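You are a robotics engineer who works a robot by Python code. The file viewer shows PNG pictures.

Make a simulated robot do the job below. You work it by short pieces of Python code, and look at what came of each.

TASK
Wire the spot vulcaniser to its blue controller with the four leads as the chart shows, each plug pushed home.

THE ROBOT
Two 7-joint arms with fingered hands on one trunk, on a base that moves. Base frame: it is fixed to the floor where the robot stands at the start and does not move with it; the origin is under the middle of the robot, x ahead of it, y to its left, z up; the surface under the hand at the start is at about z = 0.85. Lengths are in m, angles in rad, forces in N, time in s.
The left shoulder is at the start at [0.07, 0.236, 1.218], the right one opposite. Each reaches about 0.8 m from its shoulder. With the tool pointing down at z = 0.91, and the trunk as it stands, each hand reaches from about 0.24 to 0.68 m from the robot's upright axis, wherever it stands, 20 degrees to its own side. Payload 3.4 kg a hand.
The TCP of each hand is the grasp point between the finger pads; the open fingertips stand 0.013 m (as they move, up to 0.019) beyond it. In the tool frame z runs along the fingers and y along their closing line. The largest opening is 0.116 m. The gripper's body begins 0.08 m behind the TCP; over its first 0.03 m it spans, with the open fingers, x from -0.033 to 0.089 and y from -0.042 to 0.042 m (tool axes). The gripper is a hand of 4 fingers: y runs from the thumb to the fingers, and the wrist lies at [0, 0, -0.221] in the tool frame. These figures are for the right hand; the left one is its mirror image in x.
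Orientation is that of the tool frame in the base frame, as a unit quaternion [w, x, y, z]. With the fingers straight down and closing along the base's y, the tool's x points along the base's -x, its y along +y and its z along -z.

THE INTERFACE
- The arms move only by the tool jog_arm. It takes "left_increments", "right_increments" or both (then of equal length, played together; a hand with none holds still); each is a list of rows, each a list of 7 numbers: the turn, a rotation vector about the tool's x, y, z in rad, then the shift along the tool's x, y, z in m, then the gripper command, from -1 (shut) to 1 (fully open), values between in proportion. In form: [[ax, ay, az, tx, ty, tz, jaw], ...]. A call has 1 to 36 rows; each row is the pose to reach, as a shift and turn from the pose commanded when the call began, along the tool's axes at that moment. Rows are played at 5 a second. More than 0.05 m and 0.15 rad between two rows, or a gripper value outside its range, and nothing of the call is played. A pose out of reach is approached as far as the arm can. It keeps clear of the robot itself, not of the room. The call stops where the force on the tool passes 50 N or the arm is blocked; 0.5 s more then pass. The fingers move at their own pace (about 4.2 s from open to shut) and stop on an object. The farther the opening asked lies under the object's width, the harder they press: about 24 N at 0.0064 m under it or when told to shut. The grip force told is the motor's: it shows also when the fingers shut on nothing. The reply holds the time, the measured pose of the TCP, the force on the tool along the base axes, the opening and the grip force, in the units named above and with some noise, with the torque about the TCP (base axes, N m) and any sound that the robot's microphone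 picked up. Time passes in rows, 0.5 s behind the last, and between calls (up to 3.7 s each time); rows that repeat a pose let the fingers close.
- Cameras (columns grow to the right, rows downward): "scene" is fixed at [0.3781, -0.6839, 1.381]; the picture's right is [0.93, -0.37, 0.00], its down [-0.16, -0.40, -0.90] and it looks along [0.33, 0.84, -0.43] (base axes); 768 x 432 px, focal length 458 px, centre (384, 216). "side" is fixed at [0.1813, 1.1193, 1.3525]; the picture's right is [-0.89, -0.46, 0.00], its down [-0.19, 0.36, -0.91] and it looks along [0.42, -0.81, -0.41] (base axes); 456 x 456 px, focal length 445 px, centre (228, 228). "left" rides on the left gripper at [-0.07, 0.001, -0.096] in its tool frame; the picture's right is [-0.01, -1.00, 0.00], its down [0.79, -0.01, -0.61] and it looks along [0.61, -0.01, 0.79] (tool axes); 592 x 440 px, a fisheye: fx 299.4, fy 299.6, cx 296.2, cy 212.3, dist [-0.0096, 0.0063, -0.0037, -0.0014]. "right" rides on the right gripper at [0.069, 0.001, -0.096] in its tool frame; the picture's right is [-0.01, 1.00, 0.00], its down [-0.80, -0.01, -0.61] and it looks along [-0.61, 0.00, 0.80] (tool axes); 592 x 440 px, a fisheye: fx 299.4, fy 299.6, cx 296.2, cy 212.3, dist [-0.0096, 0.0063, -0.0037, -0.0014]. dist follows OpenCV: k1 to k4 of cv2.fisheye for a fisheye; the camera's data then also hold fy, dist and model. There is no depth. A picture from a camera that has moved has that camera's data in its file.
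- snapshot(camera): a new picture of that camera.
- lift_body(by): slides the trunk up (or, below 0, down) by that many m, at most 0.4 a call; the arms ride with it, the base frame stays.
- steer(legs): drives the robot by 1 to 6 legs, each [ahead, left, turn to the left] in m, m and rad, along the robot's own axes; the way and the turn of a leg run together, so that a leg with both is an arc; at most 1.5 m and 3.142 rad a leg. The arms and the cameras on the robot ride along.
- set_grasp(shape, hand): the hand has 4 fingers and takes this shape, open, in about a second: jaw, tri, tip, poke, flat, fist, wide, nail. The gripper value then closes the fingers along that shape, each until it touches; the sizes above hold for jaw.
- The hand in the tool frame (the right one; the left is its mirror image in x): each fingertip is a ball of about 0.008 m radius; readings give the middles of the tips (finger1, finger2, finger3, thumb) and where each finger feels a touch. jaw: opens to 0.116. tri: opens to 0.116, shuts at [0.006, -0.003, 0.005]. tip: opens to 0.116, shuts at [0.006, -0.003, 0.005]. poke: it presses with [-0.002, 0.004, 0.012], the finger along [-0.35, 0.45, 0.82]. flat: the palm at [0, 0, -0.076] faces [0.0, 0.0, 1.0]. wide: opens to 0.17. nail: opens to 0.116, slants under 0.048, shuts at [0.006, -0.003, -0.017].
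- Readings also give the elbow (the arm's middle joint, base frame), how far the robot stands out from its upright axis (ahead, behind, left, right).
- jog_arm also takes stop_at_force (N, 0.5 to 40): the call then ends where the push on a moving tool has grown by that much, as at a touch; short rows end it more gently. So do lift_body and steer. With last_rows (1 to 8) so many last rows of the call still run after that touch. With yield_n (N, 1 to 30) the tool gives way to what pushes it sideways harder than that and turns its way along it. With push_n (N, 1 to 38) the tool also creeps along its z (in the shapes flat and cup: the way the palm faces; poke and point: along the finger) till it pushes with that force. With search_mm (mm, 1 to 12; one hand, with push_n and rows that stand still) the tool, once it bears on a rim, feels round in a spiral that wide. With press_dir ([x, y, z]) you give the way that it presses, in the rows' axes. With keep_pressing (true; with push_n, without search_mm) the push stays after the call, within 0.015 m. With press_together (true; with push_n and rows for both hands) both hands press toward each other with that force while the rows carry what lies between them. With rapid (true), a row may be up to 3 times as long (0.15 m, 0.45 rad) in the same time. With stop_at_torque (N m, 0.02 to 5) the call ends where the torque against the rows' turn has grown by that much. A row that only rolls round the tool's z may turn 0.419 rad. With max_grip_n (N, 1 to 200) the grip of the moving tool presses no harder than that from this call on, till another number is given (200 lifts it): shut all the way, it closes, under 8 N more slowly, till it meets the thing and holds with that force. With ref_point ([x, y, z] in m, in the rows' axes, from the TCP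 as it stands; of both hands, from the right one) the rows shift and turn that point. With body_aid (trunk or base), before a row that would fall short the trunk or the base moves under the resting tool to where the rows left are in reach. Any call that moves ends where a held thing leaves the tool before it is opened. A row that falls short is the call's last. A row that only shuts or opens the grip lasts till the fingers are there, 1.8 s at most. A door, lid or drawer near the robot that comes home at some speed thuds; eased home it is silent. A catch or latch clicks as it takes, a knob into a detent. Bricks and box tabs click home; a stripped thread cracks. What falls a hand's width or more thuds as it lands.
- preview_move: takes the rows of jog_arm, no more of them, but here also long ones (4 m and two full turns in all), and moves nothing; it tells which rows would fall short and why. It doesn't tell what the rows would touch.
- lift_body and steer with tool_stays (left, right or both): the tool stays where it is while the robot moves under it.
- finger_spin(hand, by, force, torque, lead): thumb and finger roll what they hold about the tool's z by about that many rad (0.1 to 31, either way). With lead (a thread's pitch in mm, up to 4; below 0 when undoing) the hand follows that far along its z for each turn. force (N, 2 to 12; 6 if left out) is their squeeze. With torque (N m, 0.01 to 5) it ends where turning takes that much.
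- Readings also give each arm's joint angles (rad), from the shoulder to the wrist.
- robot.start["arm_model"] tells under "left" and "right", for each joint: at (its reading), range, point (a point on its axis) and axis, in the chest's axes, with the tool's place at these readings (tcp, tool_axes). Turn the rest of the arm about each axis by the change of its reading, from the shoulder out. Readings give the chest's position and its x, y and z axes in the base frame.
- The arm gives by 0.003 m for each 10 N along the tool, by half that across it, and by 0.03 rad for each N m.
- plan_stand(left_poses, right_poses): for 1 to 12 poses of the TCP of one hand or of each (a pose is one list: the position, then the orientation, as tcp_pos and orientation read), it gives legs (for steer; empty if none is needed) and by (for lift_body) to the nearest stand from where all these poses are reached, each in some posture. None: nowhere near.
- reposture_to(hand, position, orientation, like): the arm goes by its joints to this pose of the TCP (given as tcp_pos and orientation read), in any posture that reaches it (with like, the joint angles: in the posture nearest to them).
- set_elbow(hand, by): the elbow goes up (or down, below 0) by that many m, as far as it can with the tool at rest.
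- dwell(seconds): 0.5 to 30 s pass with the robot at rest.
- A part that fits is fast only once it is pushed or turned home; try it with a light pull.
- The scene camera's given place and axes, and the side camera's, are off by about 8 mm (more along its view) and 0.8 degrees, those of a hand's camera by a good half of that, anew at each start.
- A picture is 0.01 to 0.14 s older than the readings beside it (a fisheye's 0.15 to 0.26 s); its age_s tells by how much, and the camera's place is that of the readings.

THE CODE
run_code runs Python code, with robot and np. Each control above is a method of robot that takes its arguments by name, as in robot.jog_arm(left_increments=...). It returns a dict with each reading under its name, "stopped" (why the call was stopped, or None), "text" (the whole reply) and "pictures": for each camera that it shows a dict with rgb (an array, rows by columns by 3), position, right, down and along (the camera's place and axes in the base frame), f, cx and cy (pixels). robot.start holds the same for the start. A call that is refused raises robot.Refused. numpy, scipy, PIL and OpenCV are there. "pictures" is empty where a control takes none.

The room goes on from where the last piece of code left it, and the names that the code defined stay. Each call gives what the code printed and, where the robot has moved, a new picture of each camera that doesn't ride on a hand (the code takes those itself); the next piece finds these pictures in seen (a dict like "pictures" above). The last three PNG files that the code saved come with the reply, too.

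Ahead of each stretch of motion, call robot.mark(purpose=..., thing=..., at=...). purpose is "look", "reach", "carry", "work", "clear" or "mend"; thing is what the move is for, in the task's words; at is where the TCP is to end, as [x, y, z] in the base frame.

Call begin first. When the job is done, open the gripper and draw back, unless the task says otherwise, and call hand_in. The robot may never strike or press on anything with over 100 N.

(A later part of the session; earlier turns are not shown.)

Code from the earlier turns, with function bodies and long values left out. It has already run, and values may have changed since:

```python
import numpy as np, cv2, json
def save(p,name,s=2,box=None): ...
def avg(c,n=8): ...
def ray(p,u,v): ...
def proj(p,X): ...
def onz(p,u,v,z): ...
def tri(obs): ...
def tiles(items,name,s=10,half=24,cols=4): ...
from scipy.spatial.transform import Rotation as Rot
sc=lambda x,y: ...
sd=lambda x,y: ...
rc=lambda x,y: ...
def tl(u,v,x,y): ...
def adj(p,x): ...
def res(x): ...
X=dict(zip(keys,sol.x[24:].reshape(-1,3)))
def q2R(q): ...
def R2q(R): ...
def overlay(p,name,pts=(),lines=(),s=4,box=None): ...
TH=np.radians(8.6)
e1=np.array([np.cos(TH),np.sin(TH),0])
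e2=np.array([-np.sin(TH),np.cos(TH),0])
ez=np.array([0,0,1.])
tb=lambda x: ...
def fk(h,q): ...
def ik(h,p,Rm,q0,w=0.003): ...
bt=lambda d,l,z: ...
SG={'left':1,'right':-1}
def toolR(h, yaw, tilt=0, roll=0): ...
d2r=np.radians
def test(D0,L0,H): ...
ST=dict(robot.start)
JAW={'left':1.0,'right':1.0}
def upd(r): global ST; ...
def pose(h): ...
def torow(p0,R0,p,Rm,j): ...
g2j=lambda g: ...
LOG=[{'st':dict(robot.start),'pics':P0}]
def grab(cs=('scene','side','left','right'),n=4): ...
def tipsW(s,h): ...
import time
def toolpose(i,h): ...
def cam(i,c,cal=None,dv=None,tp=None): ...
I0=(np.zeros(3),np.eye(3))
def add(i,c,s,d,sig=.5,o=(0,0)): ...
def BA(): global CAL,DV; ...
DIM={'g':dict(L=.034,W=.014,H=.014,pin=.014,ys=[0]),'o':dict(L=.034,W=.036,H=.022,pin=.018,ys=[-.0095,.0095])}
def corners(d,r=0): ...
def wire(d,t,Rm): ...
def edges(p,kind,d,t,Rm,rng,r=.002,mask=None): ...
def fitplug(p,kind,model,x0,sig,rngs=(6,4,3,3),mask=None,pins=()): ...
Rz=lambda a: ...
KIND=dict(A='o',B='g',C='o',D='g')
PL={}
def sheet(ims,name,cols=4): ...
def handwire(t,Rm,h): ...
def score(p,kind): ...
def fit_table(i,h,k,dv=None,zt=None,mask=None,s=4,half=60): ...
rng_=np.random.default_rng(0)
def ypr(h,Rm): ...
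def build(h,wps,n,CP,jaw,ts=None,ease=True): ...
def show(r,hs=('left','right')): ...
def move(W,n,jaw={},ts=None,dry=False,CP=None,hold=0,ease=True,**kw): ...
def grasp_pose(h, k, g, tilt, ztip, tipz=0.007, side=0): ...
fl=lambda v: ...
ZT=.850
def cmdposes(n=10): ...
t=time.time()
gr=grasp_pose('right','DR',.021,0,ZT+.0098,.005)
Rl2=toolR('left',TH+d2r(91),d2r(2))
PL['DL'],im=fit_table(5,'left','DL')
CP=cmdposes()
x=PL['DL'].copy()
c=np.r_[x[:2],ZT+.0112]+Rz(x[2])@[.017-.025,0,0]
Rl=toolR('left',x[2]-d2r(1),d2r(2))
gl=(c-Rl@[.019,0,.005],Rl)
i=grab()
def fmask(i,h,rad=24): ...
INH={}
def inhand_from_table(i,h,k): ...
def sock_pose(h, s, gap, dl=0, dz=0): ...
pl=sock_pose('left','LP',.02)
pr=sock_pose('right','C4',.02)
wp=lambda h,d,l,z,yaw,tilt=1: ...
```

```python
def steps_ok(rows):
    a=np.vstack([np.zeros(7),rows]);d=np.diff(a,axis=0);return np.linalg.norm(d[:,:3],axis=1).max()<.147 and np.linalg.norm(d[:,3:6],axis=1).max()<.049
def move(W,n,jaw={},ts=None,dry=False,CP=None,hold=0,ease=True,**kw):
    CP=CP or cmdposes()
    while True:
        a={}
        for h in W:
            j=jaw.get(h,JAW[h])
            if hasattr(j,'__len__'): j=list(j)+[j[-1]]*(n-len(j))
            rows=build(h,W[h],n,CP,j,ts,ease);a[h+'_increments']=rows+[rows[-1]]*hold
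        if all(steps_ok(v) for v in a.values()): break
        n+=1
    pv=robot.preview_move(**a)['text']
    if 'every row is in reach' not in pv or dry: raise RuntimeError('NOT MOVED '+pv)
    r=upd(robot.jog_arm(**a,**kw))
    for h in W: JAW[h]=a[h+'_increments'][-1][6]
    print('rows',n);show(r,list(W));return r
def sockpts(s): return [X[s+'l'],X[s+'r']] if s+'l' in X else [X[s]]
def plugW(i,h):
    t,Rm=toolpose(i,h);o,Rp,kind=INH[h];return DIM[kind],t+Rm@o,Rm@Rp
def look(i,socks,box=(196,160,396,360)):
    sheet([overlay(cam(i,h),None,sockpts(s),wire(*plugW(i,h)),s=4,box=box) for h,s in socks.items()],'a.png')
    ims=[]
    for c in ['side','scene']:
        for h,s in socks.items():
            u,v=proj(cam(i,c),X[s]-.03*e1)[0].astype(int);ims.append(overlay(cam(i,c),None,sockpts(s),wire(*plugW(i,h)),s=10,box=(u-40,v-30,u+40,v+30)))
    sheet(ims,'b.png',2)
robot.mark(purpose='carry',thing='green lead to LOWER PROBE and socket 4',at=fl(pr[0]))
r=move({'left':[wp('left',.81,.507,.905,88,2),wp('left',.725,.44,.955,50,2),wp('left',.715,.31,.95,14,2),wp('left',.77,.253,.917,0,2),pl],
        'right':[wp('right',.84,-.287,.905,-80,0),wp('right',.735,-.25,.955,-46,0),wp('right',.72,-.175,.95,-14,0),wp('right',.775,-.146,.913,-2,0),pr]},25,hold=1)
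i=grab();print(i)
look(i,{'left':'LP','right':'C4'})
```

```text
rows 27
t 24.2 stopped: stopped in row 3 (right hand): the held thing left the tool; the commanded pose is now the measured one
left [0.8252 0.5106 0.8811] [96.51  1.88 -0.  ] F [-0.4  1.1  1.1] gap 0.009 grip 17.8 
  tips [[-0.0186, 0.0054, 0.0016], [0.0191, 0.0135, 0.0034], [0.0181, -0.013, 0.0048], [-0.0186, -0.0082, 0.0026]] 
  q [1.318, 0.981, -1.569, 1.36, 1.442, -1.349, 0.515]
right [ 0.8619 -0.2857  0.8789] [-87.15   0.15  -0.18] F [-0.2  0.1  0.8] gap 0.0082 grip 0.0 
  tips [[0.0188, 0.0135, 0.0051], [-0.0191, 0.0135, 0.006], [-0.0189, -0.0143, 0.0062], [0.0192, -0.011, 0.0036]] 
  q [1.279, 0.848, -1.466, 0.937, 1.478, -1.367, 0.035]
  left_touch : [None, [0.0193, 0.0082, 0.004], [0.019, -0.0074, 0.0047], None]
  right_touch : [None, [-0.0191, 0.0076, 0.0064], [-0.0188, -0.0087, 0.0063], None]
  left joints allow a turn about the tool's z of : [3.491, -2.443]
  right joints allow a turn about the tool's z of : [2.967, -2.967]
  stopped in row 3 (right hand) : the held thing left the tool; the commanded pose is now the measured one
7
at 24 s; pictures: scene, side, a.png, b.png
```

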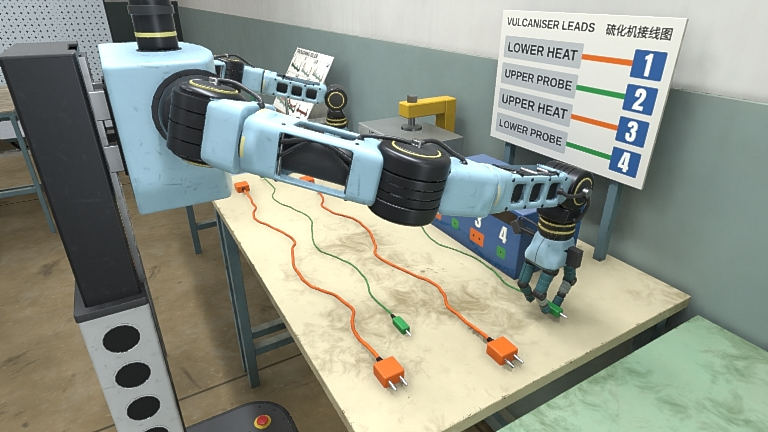

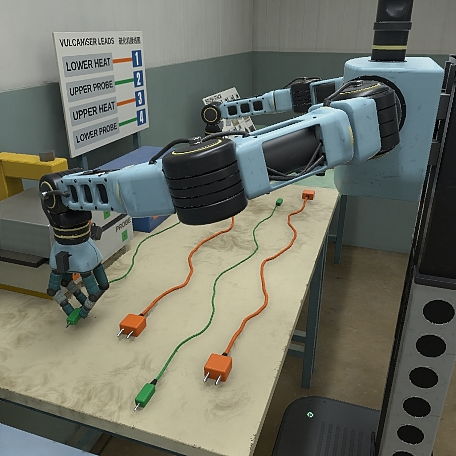

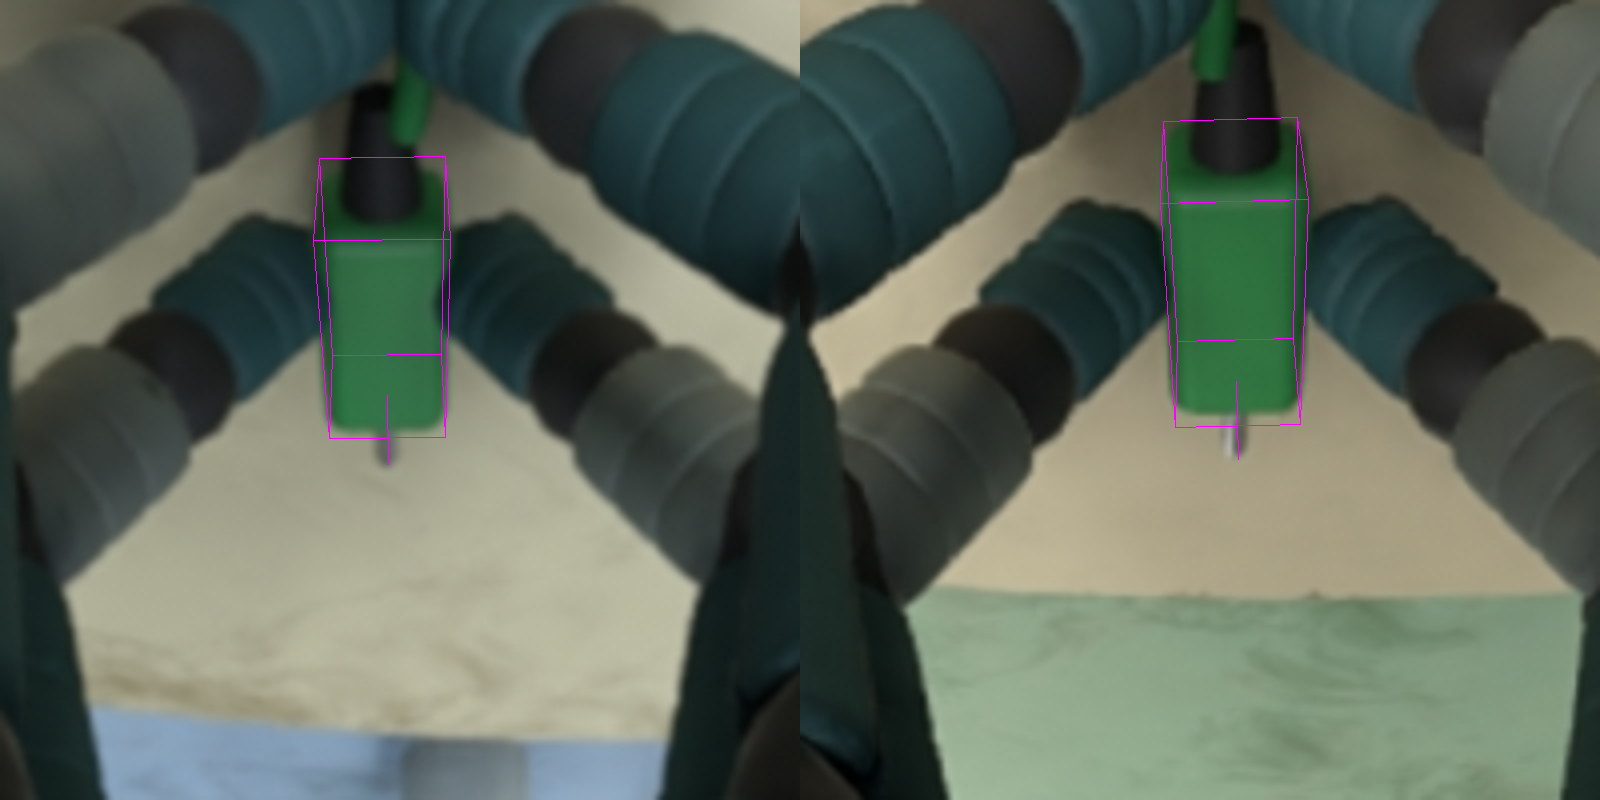

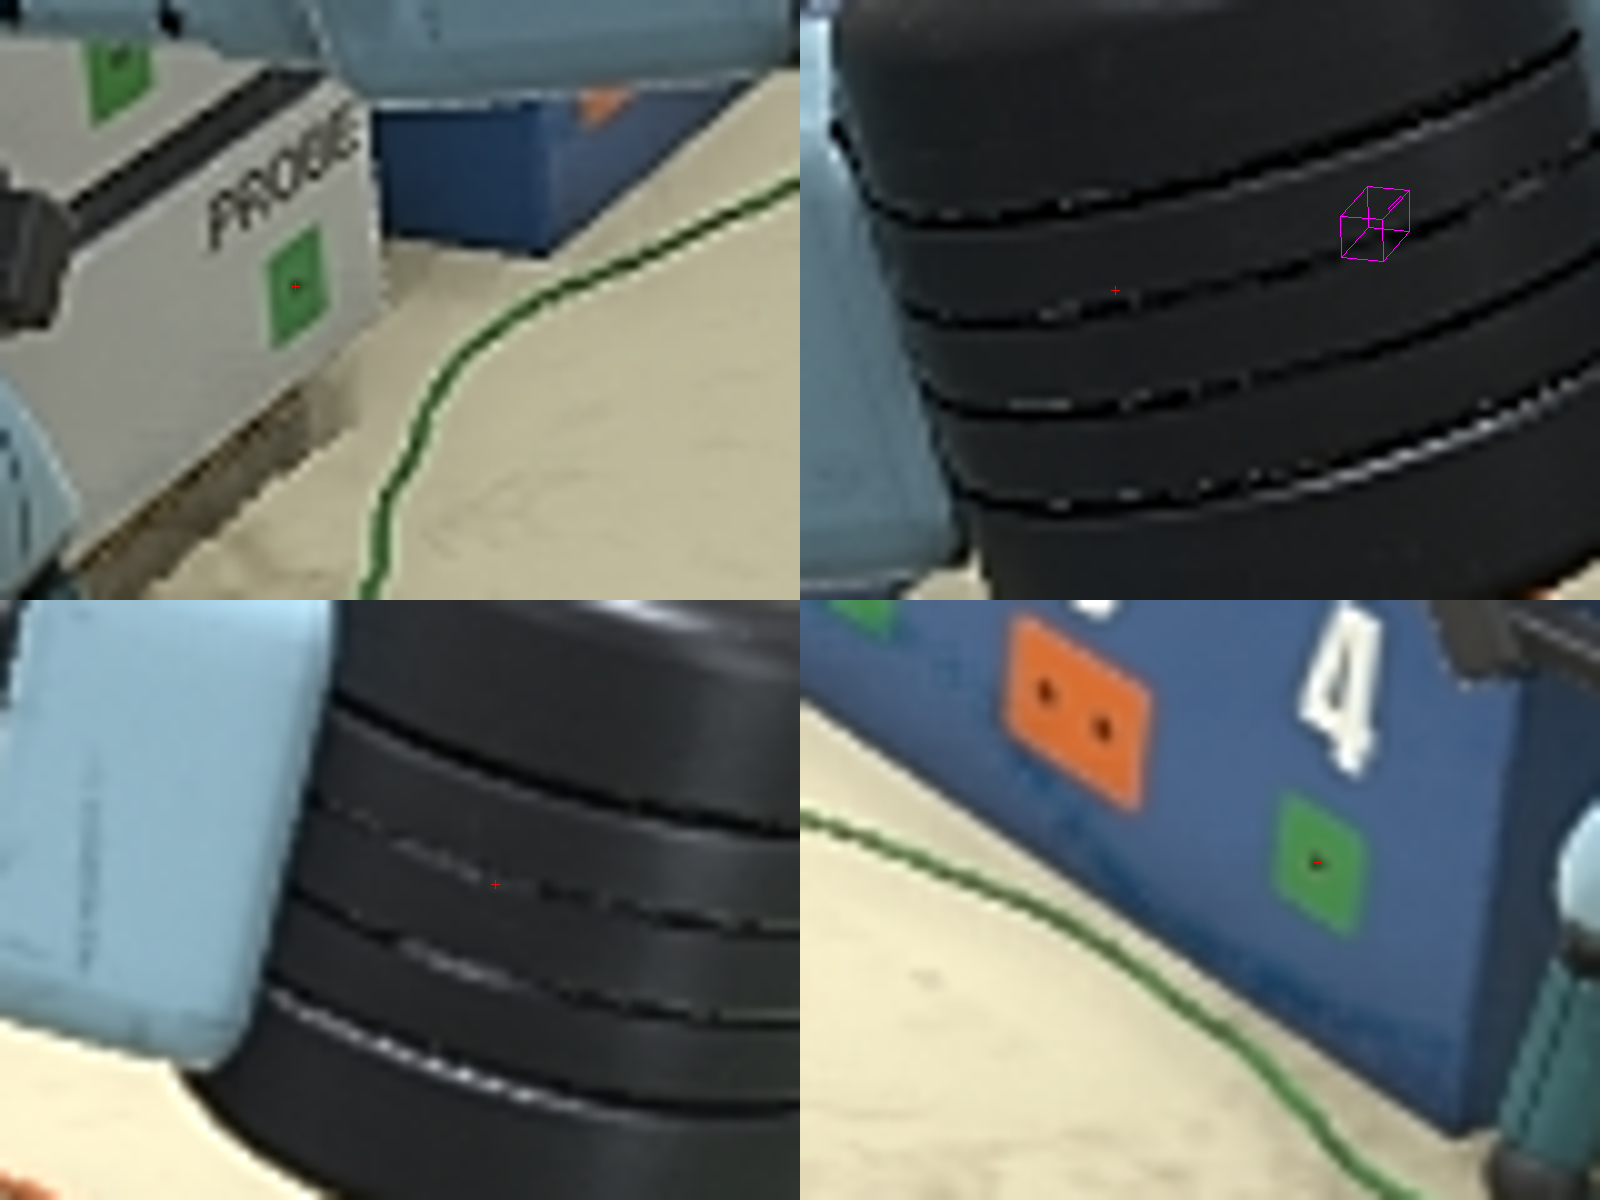

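```python
robot.mark(purpose='carry',thing='green lead to LOWER PROBE and socket 4',at=fl(pr[0]))
r=move({'left':[wp('left',.80,.503,.912,85,2),wp('left',.725,.44,.955,50,2),wp('left',.715,.31,.95,14,2),wp('left',.77,.253,.917,0,2),pl],
        'right':[wp('right',.83,-.286,.910,-77,0),wp('right',.735,-.25,.955,-46,0),wp('right',.72,-.175,.95,-14,0),wp('right',.775,-.146,.913,-2,0),pr]},25,hold=2,jaw={'left':-1,'right':-1})
i=grab();print(i)
look(i,{'left':'LP','right':'C4'})
```

```text
rows 26
t 30.0 stopped: None
left [0.8106 0.25   0.9059] [-0.69  1.73  0.11] F [-0.2  0.1 -0.7] gap 0.0086 grip 24.0 
  tips [[-0.0191, 0.0035, 0.0029], [0.0191, 0.0135, 0.0034], [0.0195, -0.0125, 0.0052], [-0.0176, -0.007, 0.0019]] 
  q [1.375, 0.52, -1.592, 1.508, 1.379, -1.426, -0.576]
right [ 0.8154 -0.1444  0.9028] [-1.49  0.12  0.11] F [-0.3  0.6  0.2] gap 0.0003 grip 23.6 
  tips [[0.0191, 0.0064, 0.0058], [-0.0187, 0.0129, 0.0048], [-0.0188, -0.012, 0.0059], [0.0196, -0.0058, 0.0045]] 
  q [1.295, 0.916, -1.482, 1.536, 1.407, -1.433, -0.923]
  left_mean force : [-0.11, 0.02, -0.31]
  left_touch : [None, [0.0188, 0.008, 0.0037], [0.0189, -0.0076, 0.0043], None]
  right_mean force : [0.15, -0.11, -0.21]
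  right_touch : [None, [-0.0187, 0.0075, 0.0051], [-0.0189, -0.0084, 0.0058], None]
  left joints allow a turn about the tool's z of : [2.443, -3.665]
  right joints allow a turn about the tool's z of : [3.84, -2.094]
8
at 30 s; pictures: scene, side, a.png, b.png
```

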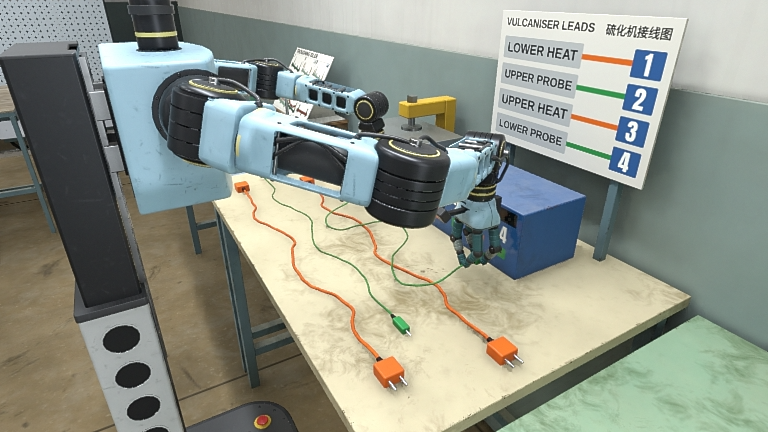

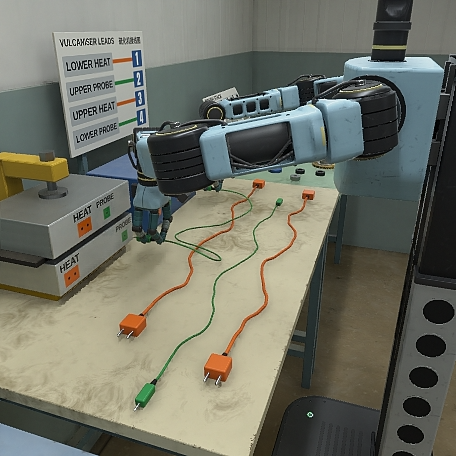

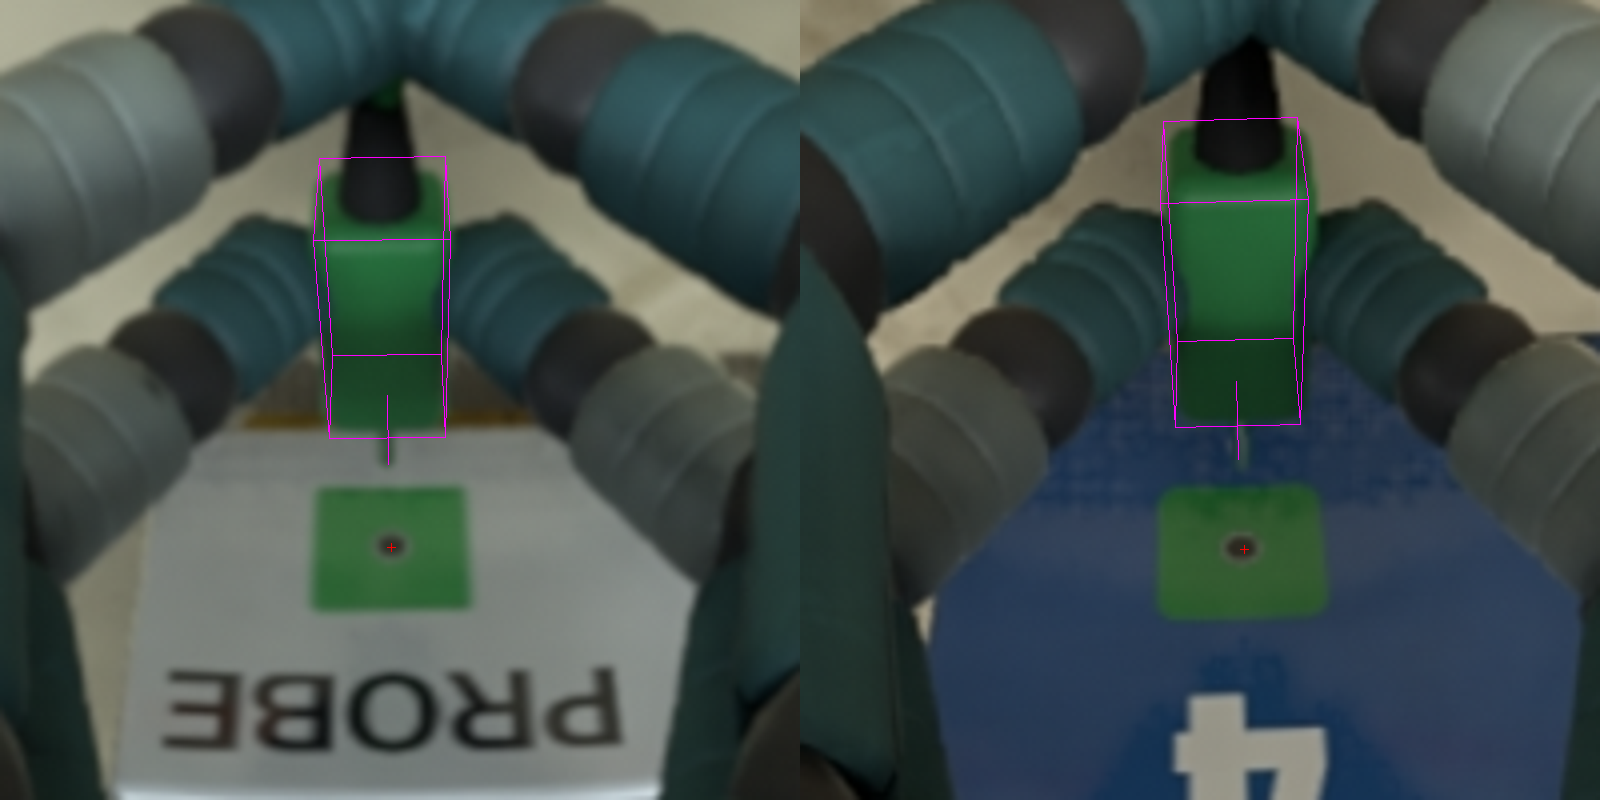

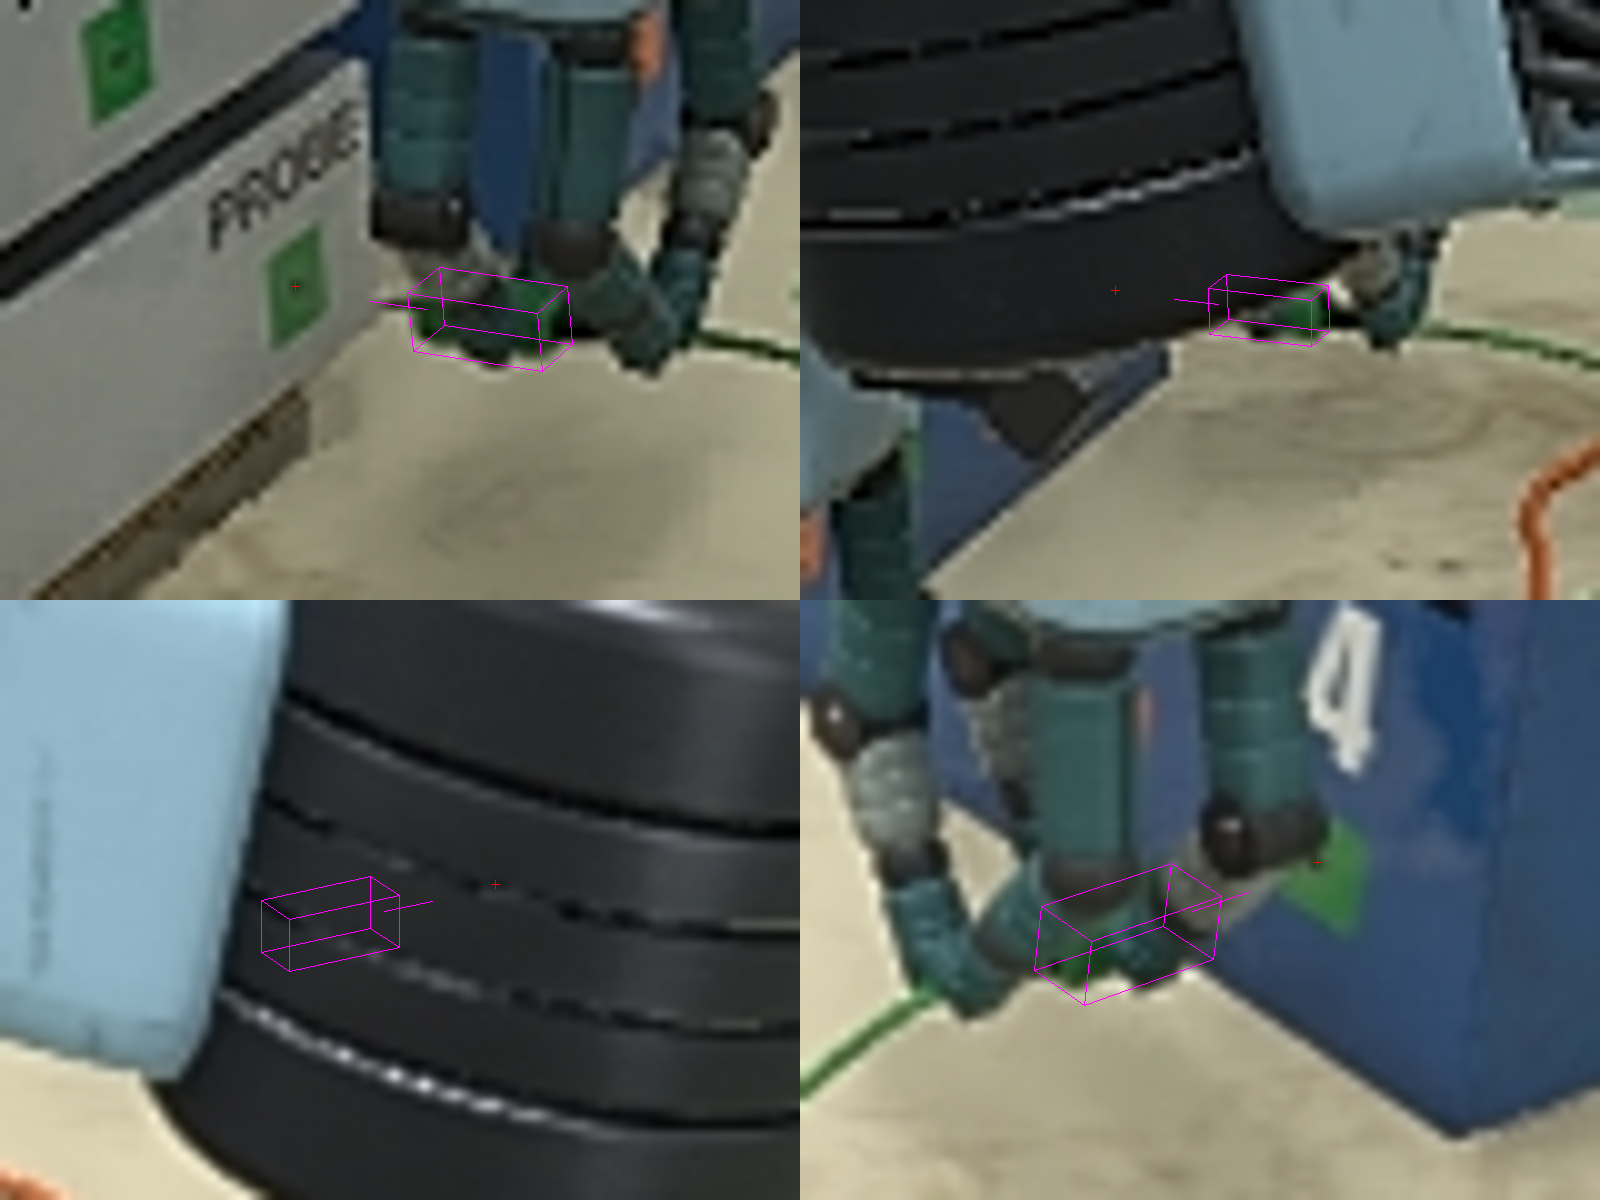

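```python
def fit_inhand(i,h,pins,base=None):
    o0,Rp0,kind=base or INH0[h];p=cam(i,h,tp=I0);d=DIM[kind];c=np.array([SG[h]*.019,0,.0045])
    def model(x):
        dR=Rot.from_rotvec(Rp0@x[3:6]).as_matrix();return d,c+dR@(o0-c)+Rp0@x[:3],dR@Rp0
    x,n,e=fitplug(p,kind,model,np.zeros(6),np.array([.0002,.001,.0005,.005,.05,.05]),mask=fmask(i,h),pins=pins)
    print(h,'in-hand shift',x[:3],'roll,nose-down,yaw',np.degrees(x[3:]).round(1),n,round(e,2));INH[h]=(*model(x)[1:],kind)
INH0=dict(INH)
px=lambda x,y,o=(196,160):np.array([o[0]+(x%800)/4,o[1]+y/4])
fit_inhand(8,'left',[(0,px(388,463))]);fit_inhand(8,'right',[(0,px(1243,464))])
def sock_pose(h,s,gap,dl=0,dz=0,tilt=None,P=None):
    o,Rp,kind=INH[h];Rm=Rz(TH)@Rp.T
    if tilt is not None:
        y,p_,r_=ypr(h,Rm);Rm=Rot.from_rotvec(-e2*d2r(tilt-p_)).as_matrix()@Rm
    tip=o+Rp@[DIM[kind]['pin'],0,0];return (X[s] if P is None else P)-e1*gap+e2*dl+ez*dz-Rm@tip,Rm
def onface(p,uv,D=.8894):
    o,d=ray(p,*uv);return o+d*(D-o@e1)/(d@e1)
SP={'LP':onface(cam(8,'left'),px(391,546)),'C4':onface(cam(8,'right'),px(1241,548))}
CP=cmdposes()
for h,s in [('left','LP'),('right','C4')]: print(s,tb(SP[s]),tb(X[s]),'cmd',tb(CP[h][0]),ypr(h,CP[h][1]),'est',tb(toolpose(8,h)[0]),ypr(h,toolpose(8,h)[1]))
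def rel(i,h,CP,tgt):
    # carry the offset between commanded and estimated pose over to the target
    t,Rm=toolpose(i,h);return tgt[0]+CP[h][0]-t,tgt[1]@Rm.T@CP[h][1]
pl=rel(8,'left',CP,sock_pose('left','LP',.003,tilt=3.5,P=SP['LP']));pr=rel(8,'right',CP,sock_pose('right','C4',.003,tilt=-1,P=SP['C4']))
print(tb(pl[0]),ypr('left',pl[1]),tb(pr[0]),ypr('right',pr[1]))
robot.mark(purpose='carry',thing='green lead to LOWER PROBE and socket 4',at=fl(pr[0]))
r=move({'left':[pl],'right':[pr]},4,CP=CP,hold=1)
i=grab();print(i);look(i,{'left':'LP','right':'C4'})
def zoom(i,hs,box=(250,245,350,305),name='c.png',s=8):
    ims=[]
    for h in hs:
        p=dict(LOG[i]['pics'][h]);a=p['rgb'][box[1]:box[3],box[0]:box[2]];p['rgb']=255*(np.clip(p['rgb']/np.percentile(a,99.5),0,1))**.7;ims.append(overlay(p,None,s=s,box=box))
    sheet(ims,name)
zoom(i,SG)
```

```text
left in-hand shift [ 0.0001 -0.0003 -0.0001] roll,nose-down,yaw [-0.   0.6  0.1] 26 0.27
right in-hand shift [-0.0001  0.0007 -0.    ] roll,nose-down,yaw [ 0.  -1.3 -0.3] 26 0.2
LP [0.8894 0.2498 0.899 ] [0.8896 0.2499 0.8992] cmd [0.8111 0.2497 0.9066] [-0.74  2.03  0.22] est [0.8114 0.2497 0.9059] [-0.65  1.67  0.15]
C4 [ 0.8894 -0.1451  0.8957] [ 0.8887 -0.1445  0.8965] cmd [ 0.8148 -0.1432  0.9043] [-1.52  0.06 -0.13] est [ 0.8147 -0.1442  0.9034] [-1.54  0.02  0.08]
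[0.8277 0.2501 0.9057] [-0.97  3.86  0.37] [ 0.8322 -0.1439  0.9045] [-1.18 -0.95 -0.37]
rows 4
t 31.7 stopped: None
left [0.8285 0.2491 0.9053] [-1.15  3.59  0.46] F [-0.   0.5  0.6] gap 0.0086 grip 24.1 
  tips [[-0.0191, 0.0035, 0.0029], [0.0191, 0.0135, 0.0034], [0.0195, -0.0125, 0.0052], [-0.0176, -0.007, 0.0019]] 
  q [1.377, 0.496, -1.592, 1.454, 1.354, -1.408, -0.609]
right [ 0.8321 -0.1448  0.9049] [-1.03 -0.82 -0.18] F [ 0.1 -0.2 -0.5] gap 0.0003 grip 23.3 
  tips [[0.0187, 0.0059, 0.0051], [-0.0187, 0.0129, 0.0048], [-0.0188, -0.012, 0.0059], [0.0192, -0.0049, 0.0036]] 
  q [1.306, 0.846, -1.477, 1.421, 1.415, -1.454, -0.979]
  left_touch : [None, [0.0191, 0.0079, 0.0041], [0.0193, -0.008, 0.0036], None]
  right_touch : [None, [-0.0199, 0.0077, 0.0048], [-0.0179, -0.0076, 0.0054], None]
  left joints allow a turn about the tool's z of : [2.269, -3.665]
  right joints allow a turn about the tool's z of : [4.014, -1.92]
9
at 32 s; pictures: scene, side, a.png, b.png, c.png
```

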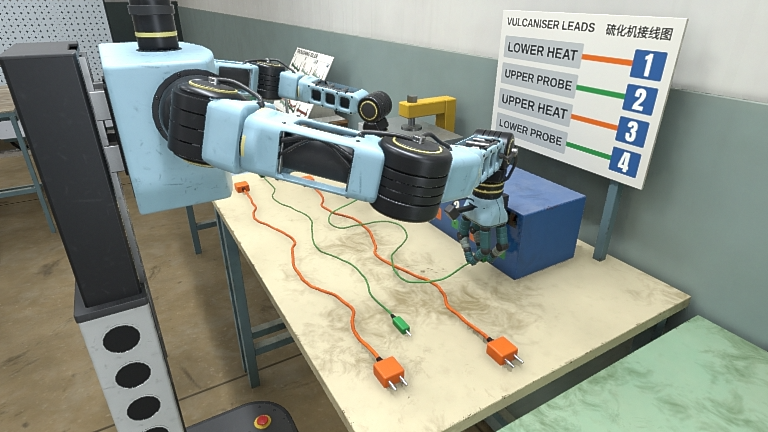

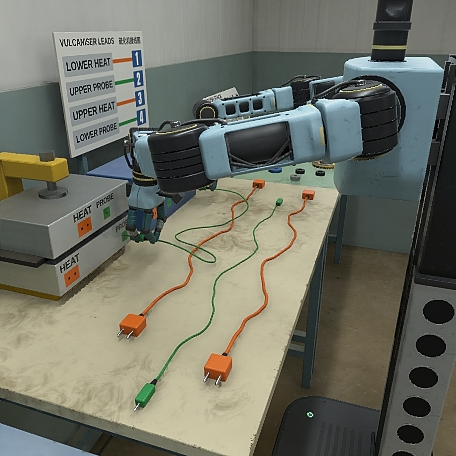

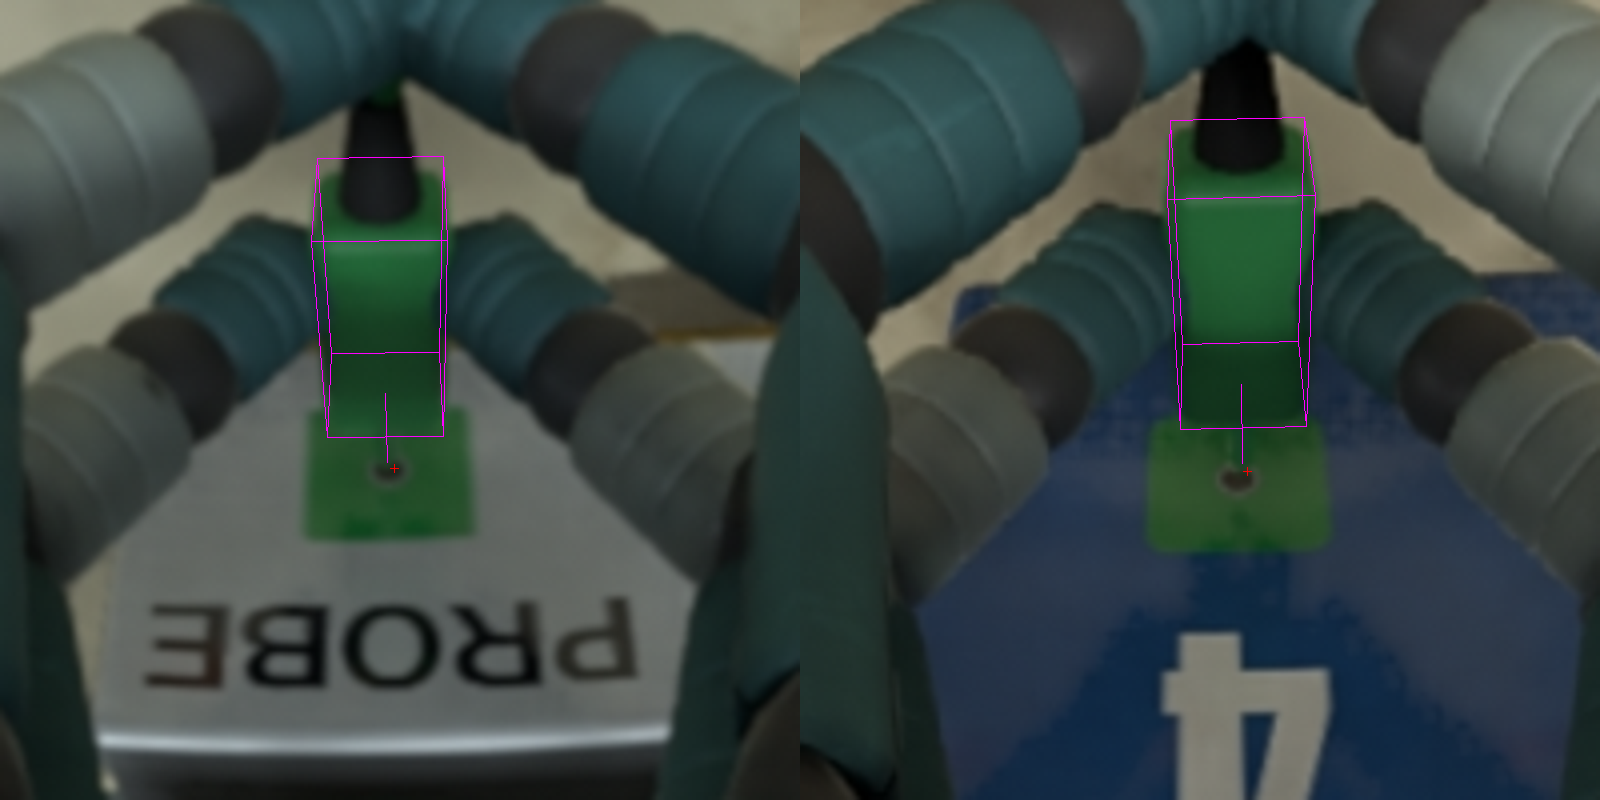

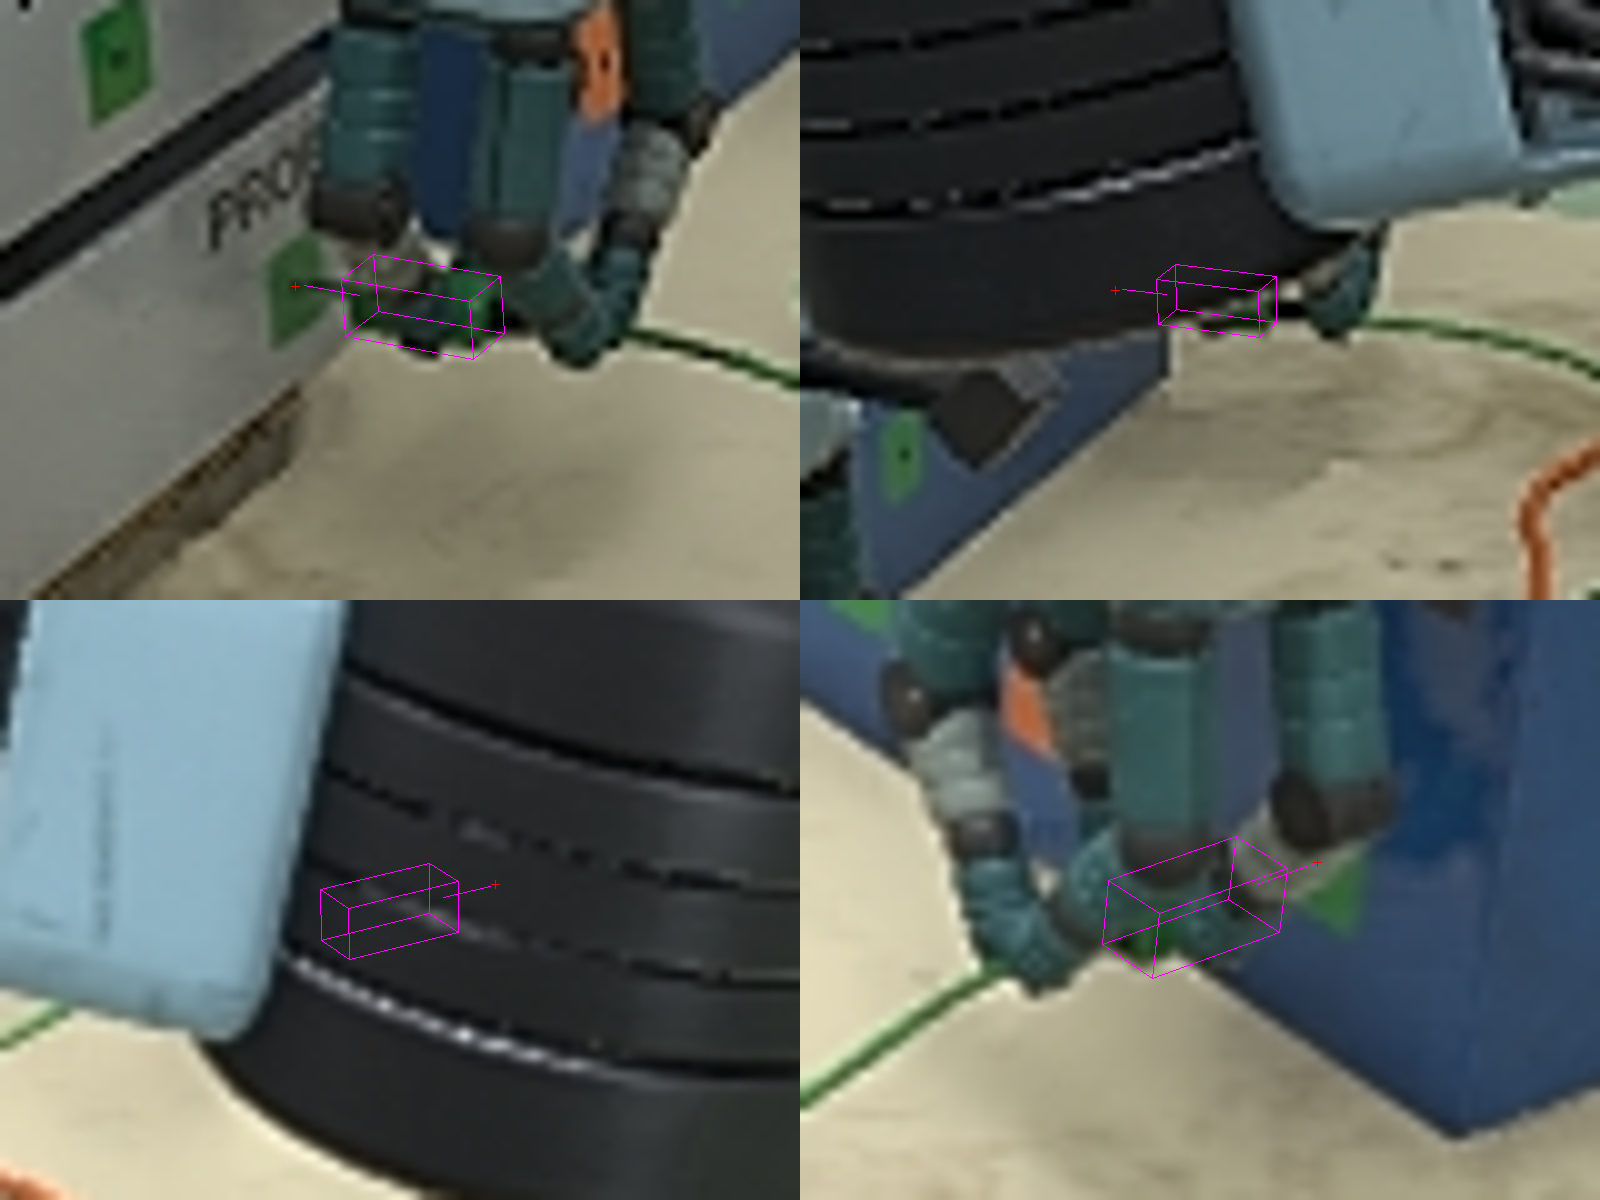

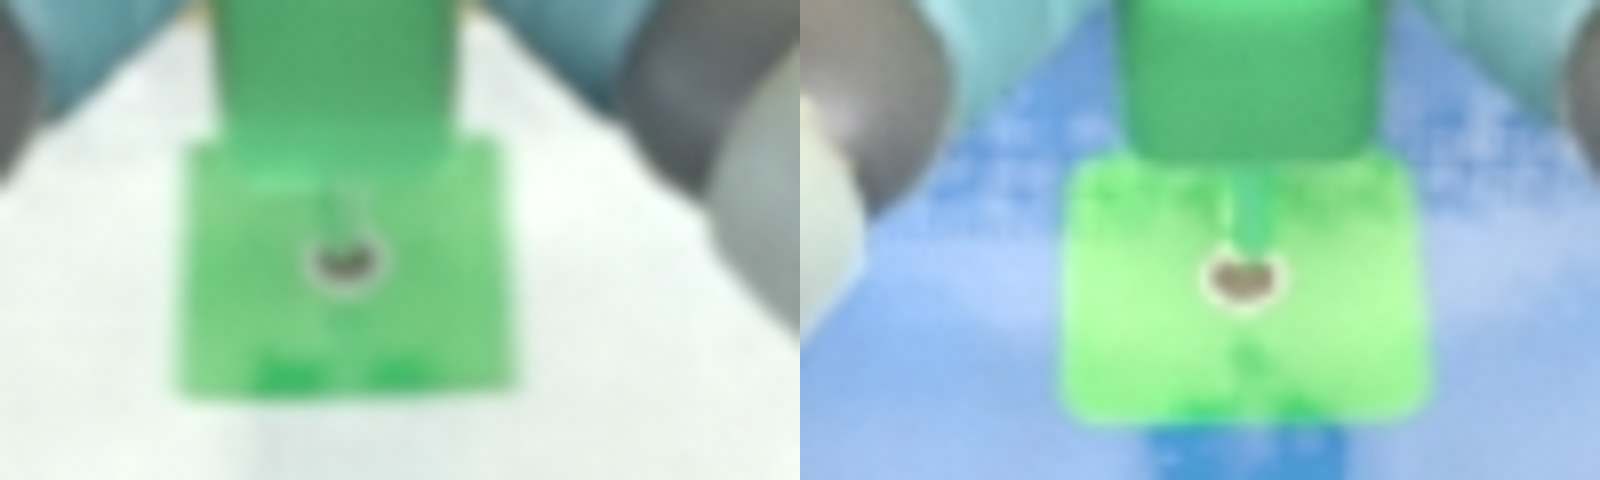

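```python
def push(h,s,F=14,mm=3):
    t,Rm=pose(h);robot.mark(purpose='work',thing='plug into '+NAME[s],at=fl(sock_pose(h,s,-DIM[INH[h][2]]['pin'])[0]))
    r=upd(robot.jog_arm(**{h+'_increments':[[0,0,0,0,0,0,-1]]*2},push_n=F,search_mm=mm,press_dir=fl(Rm.T@e1)));show(r,[h]);return r
NAME=dict(LP='LOWER PROBE',UP='UPPER PROBE',LH='LOWER HEAT',UH='UPPER HEAT',C1='socket 1',C2='socket 2',C3='socket 3',C4='socket 4')
r=push('left','LP');print(r['text'][-500:])
i=grab();print(i,tb(plugW(i,'left')[1]));look(i,{'left':'LP','right':'C4'});zoom(i,SG,(250,230,350,300))
```

```text
t 39.9 stopped: stopped in row 2 (left hand): it sank and bears again, or is held from two sides; the commanded pose is now the measured one
left [0.8464 0.2491 0.9073] [-0.11  0.16  0.56] F [-7.6  0.6  0.1] gap 0.0082 grip 24.1 
  tips [[-0.0191, 0.0035, 0.0029], [0.0191, 0.0135, 0.0034], [0.02, -0.0131, 0.0047], [-0.0176, -0.007, 0.0019]] 
  q [1.372, 0.407, -1.56, 1.258, 1.408, -1.452, -0.707]
  left_mean force : [-4.84, -0.23, -0.43]
  left_touch : [None, [0.0186, 0.0082, 0.0043], [0.0194, -0.0075, 0.005], None]
  right_mean force : [0.05, -0.06, -0.11]
  right_touch : [None, [-0.0186, 0.0079, 0.0051], [-0.0182, -0.0078, 0.0049], None]
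  left joints allow a turn about the tool's z of : [2.269, -3.665]
  the left tool went since the first touch : [0.0062, 0.0002, 0.001]
  heard : snap
  stopped in row 2 (left hand) : it sank and bears again, or is held from two sides; the commanded pose is now the measured one
ut the tool's z of: [2.269, -3.665]
the left tool went since the first touch: [0.0062, 0.0002, 0.001]
trunk travel left (down, up): [-0.728, 0.212]
robot x, y, heading: [0.274, 0.1859, 0.152]
stands out: [0.597, 0.263, 0.382, 0.488]
chest position: [0.2767, 0.1855, 1.2214]
chest axes: [[0.9892, 0.1466, -0.0019], [-0.1466, 0.9892, 0.0005], [0.002, -0.0003, 1.0]]
heard: snap
stopped in row 2 (left hand): it sank and bears again, or is held from two sides; the commanded pose is now the measured one
10 [0.8901 0.2495 0.8984]
at 40 s; pictures: scene, side, a.png, b.png, c.png
```

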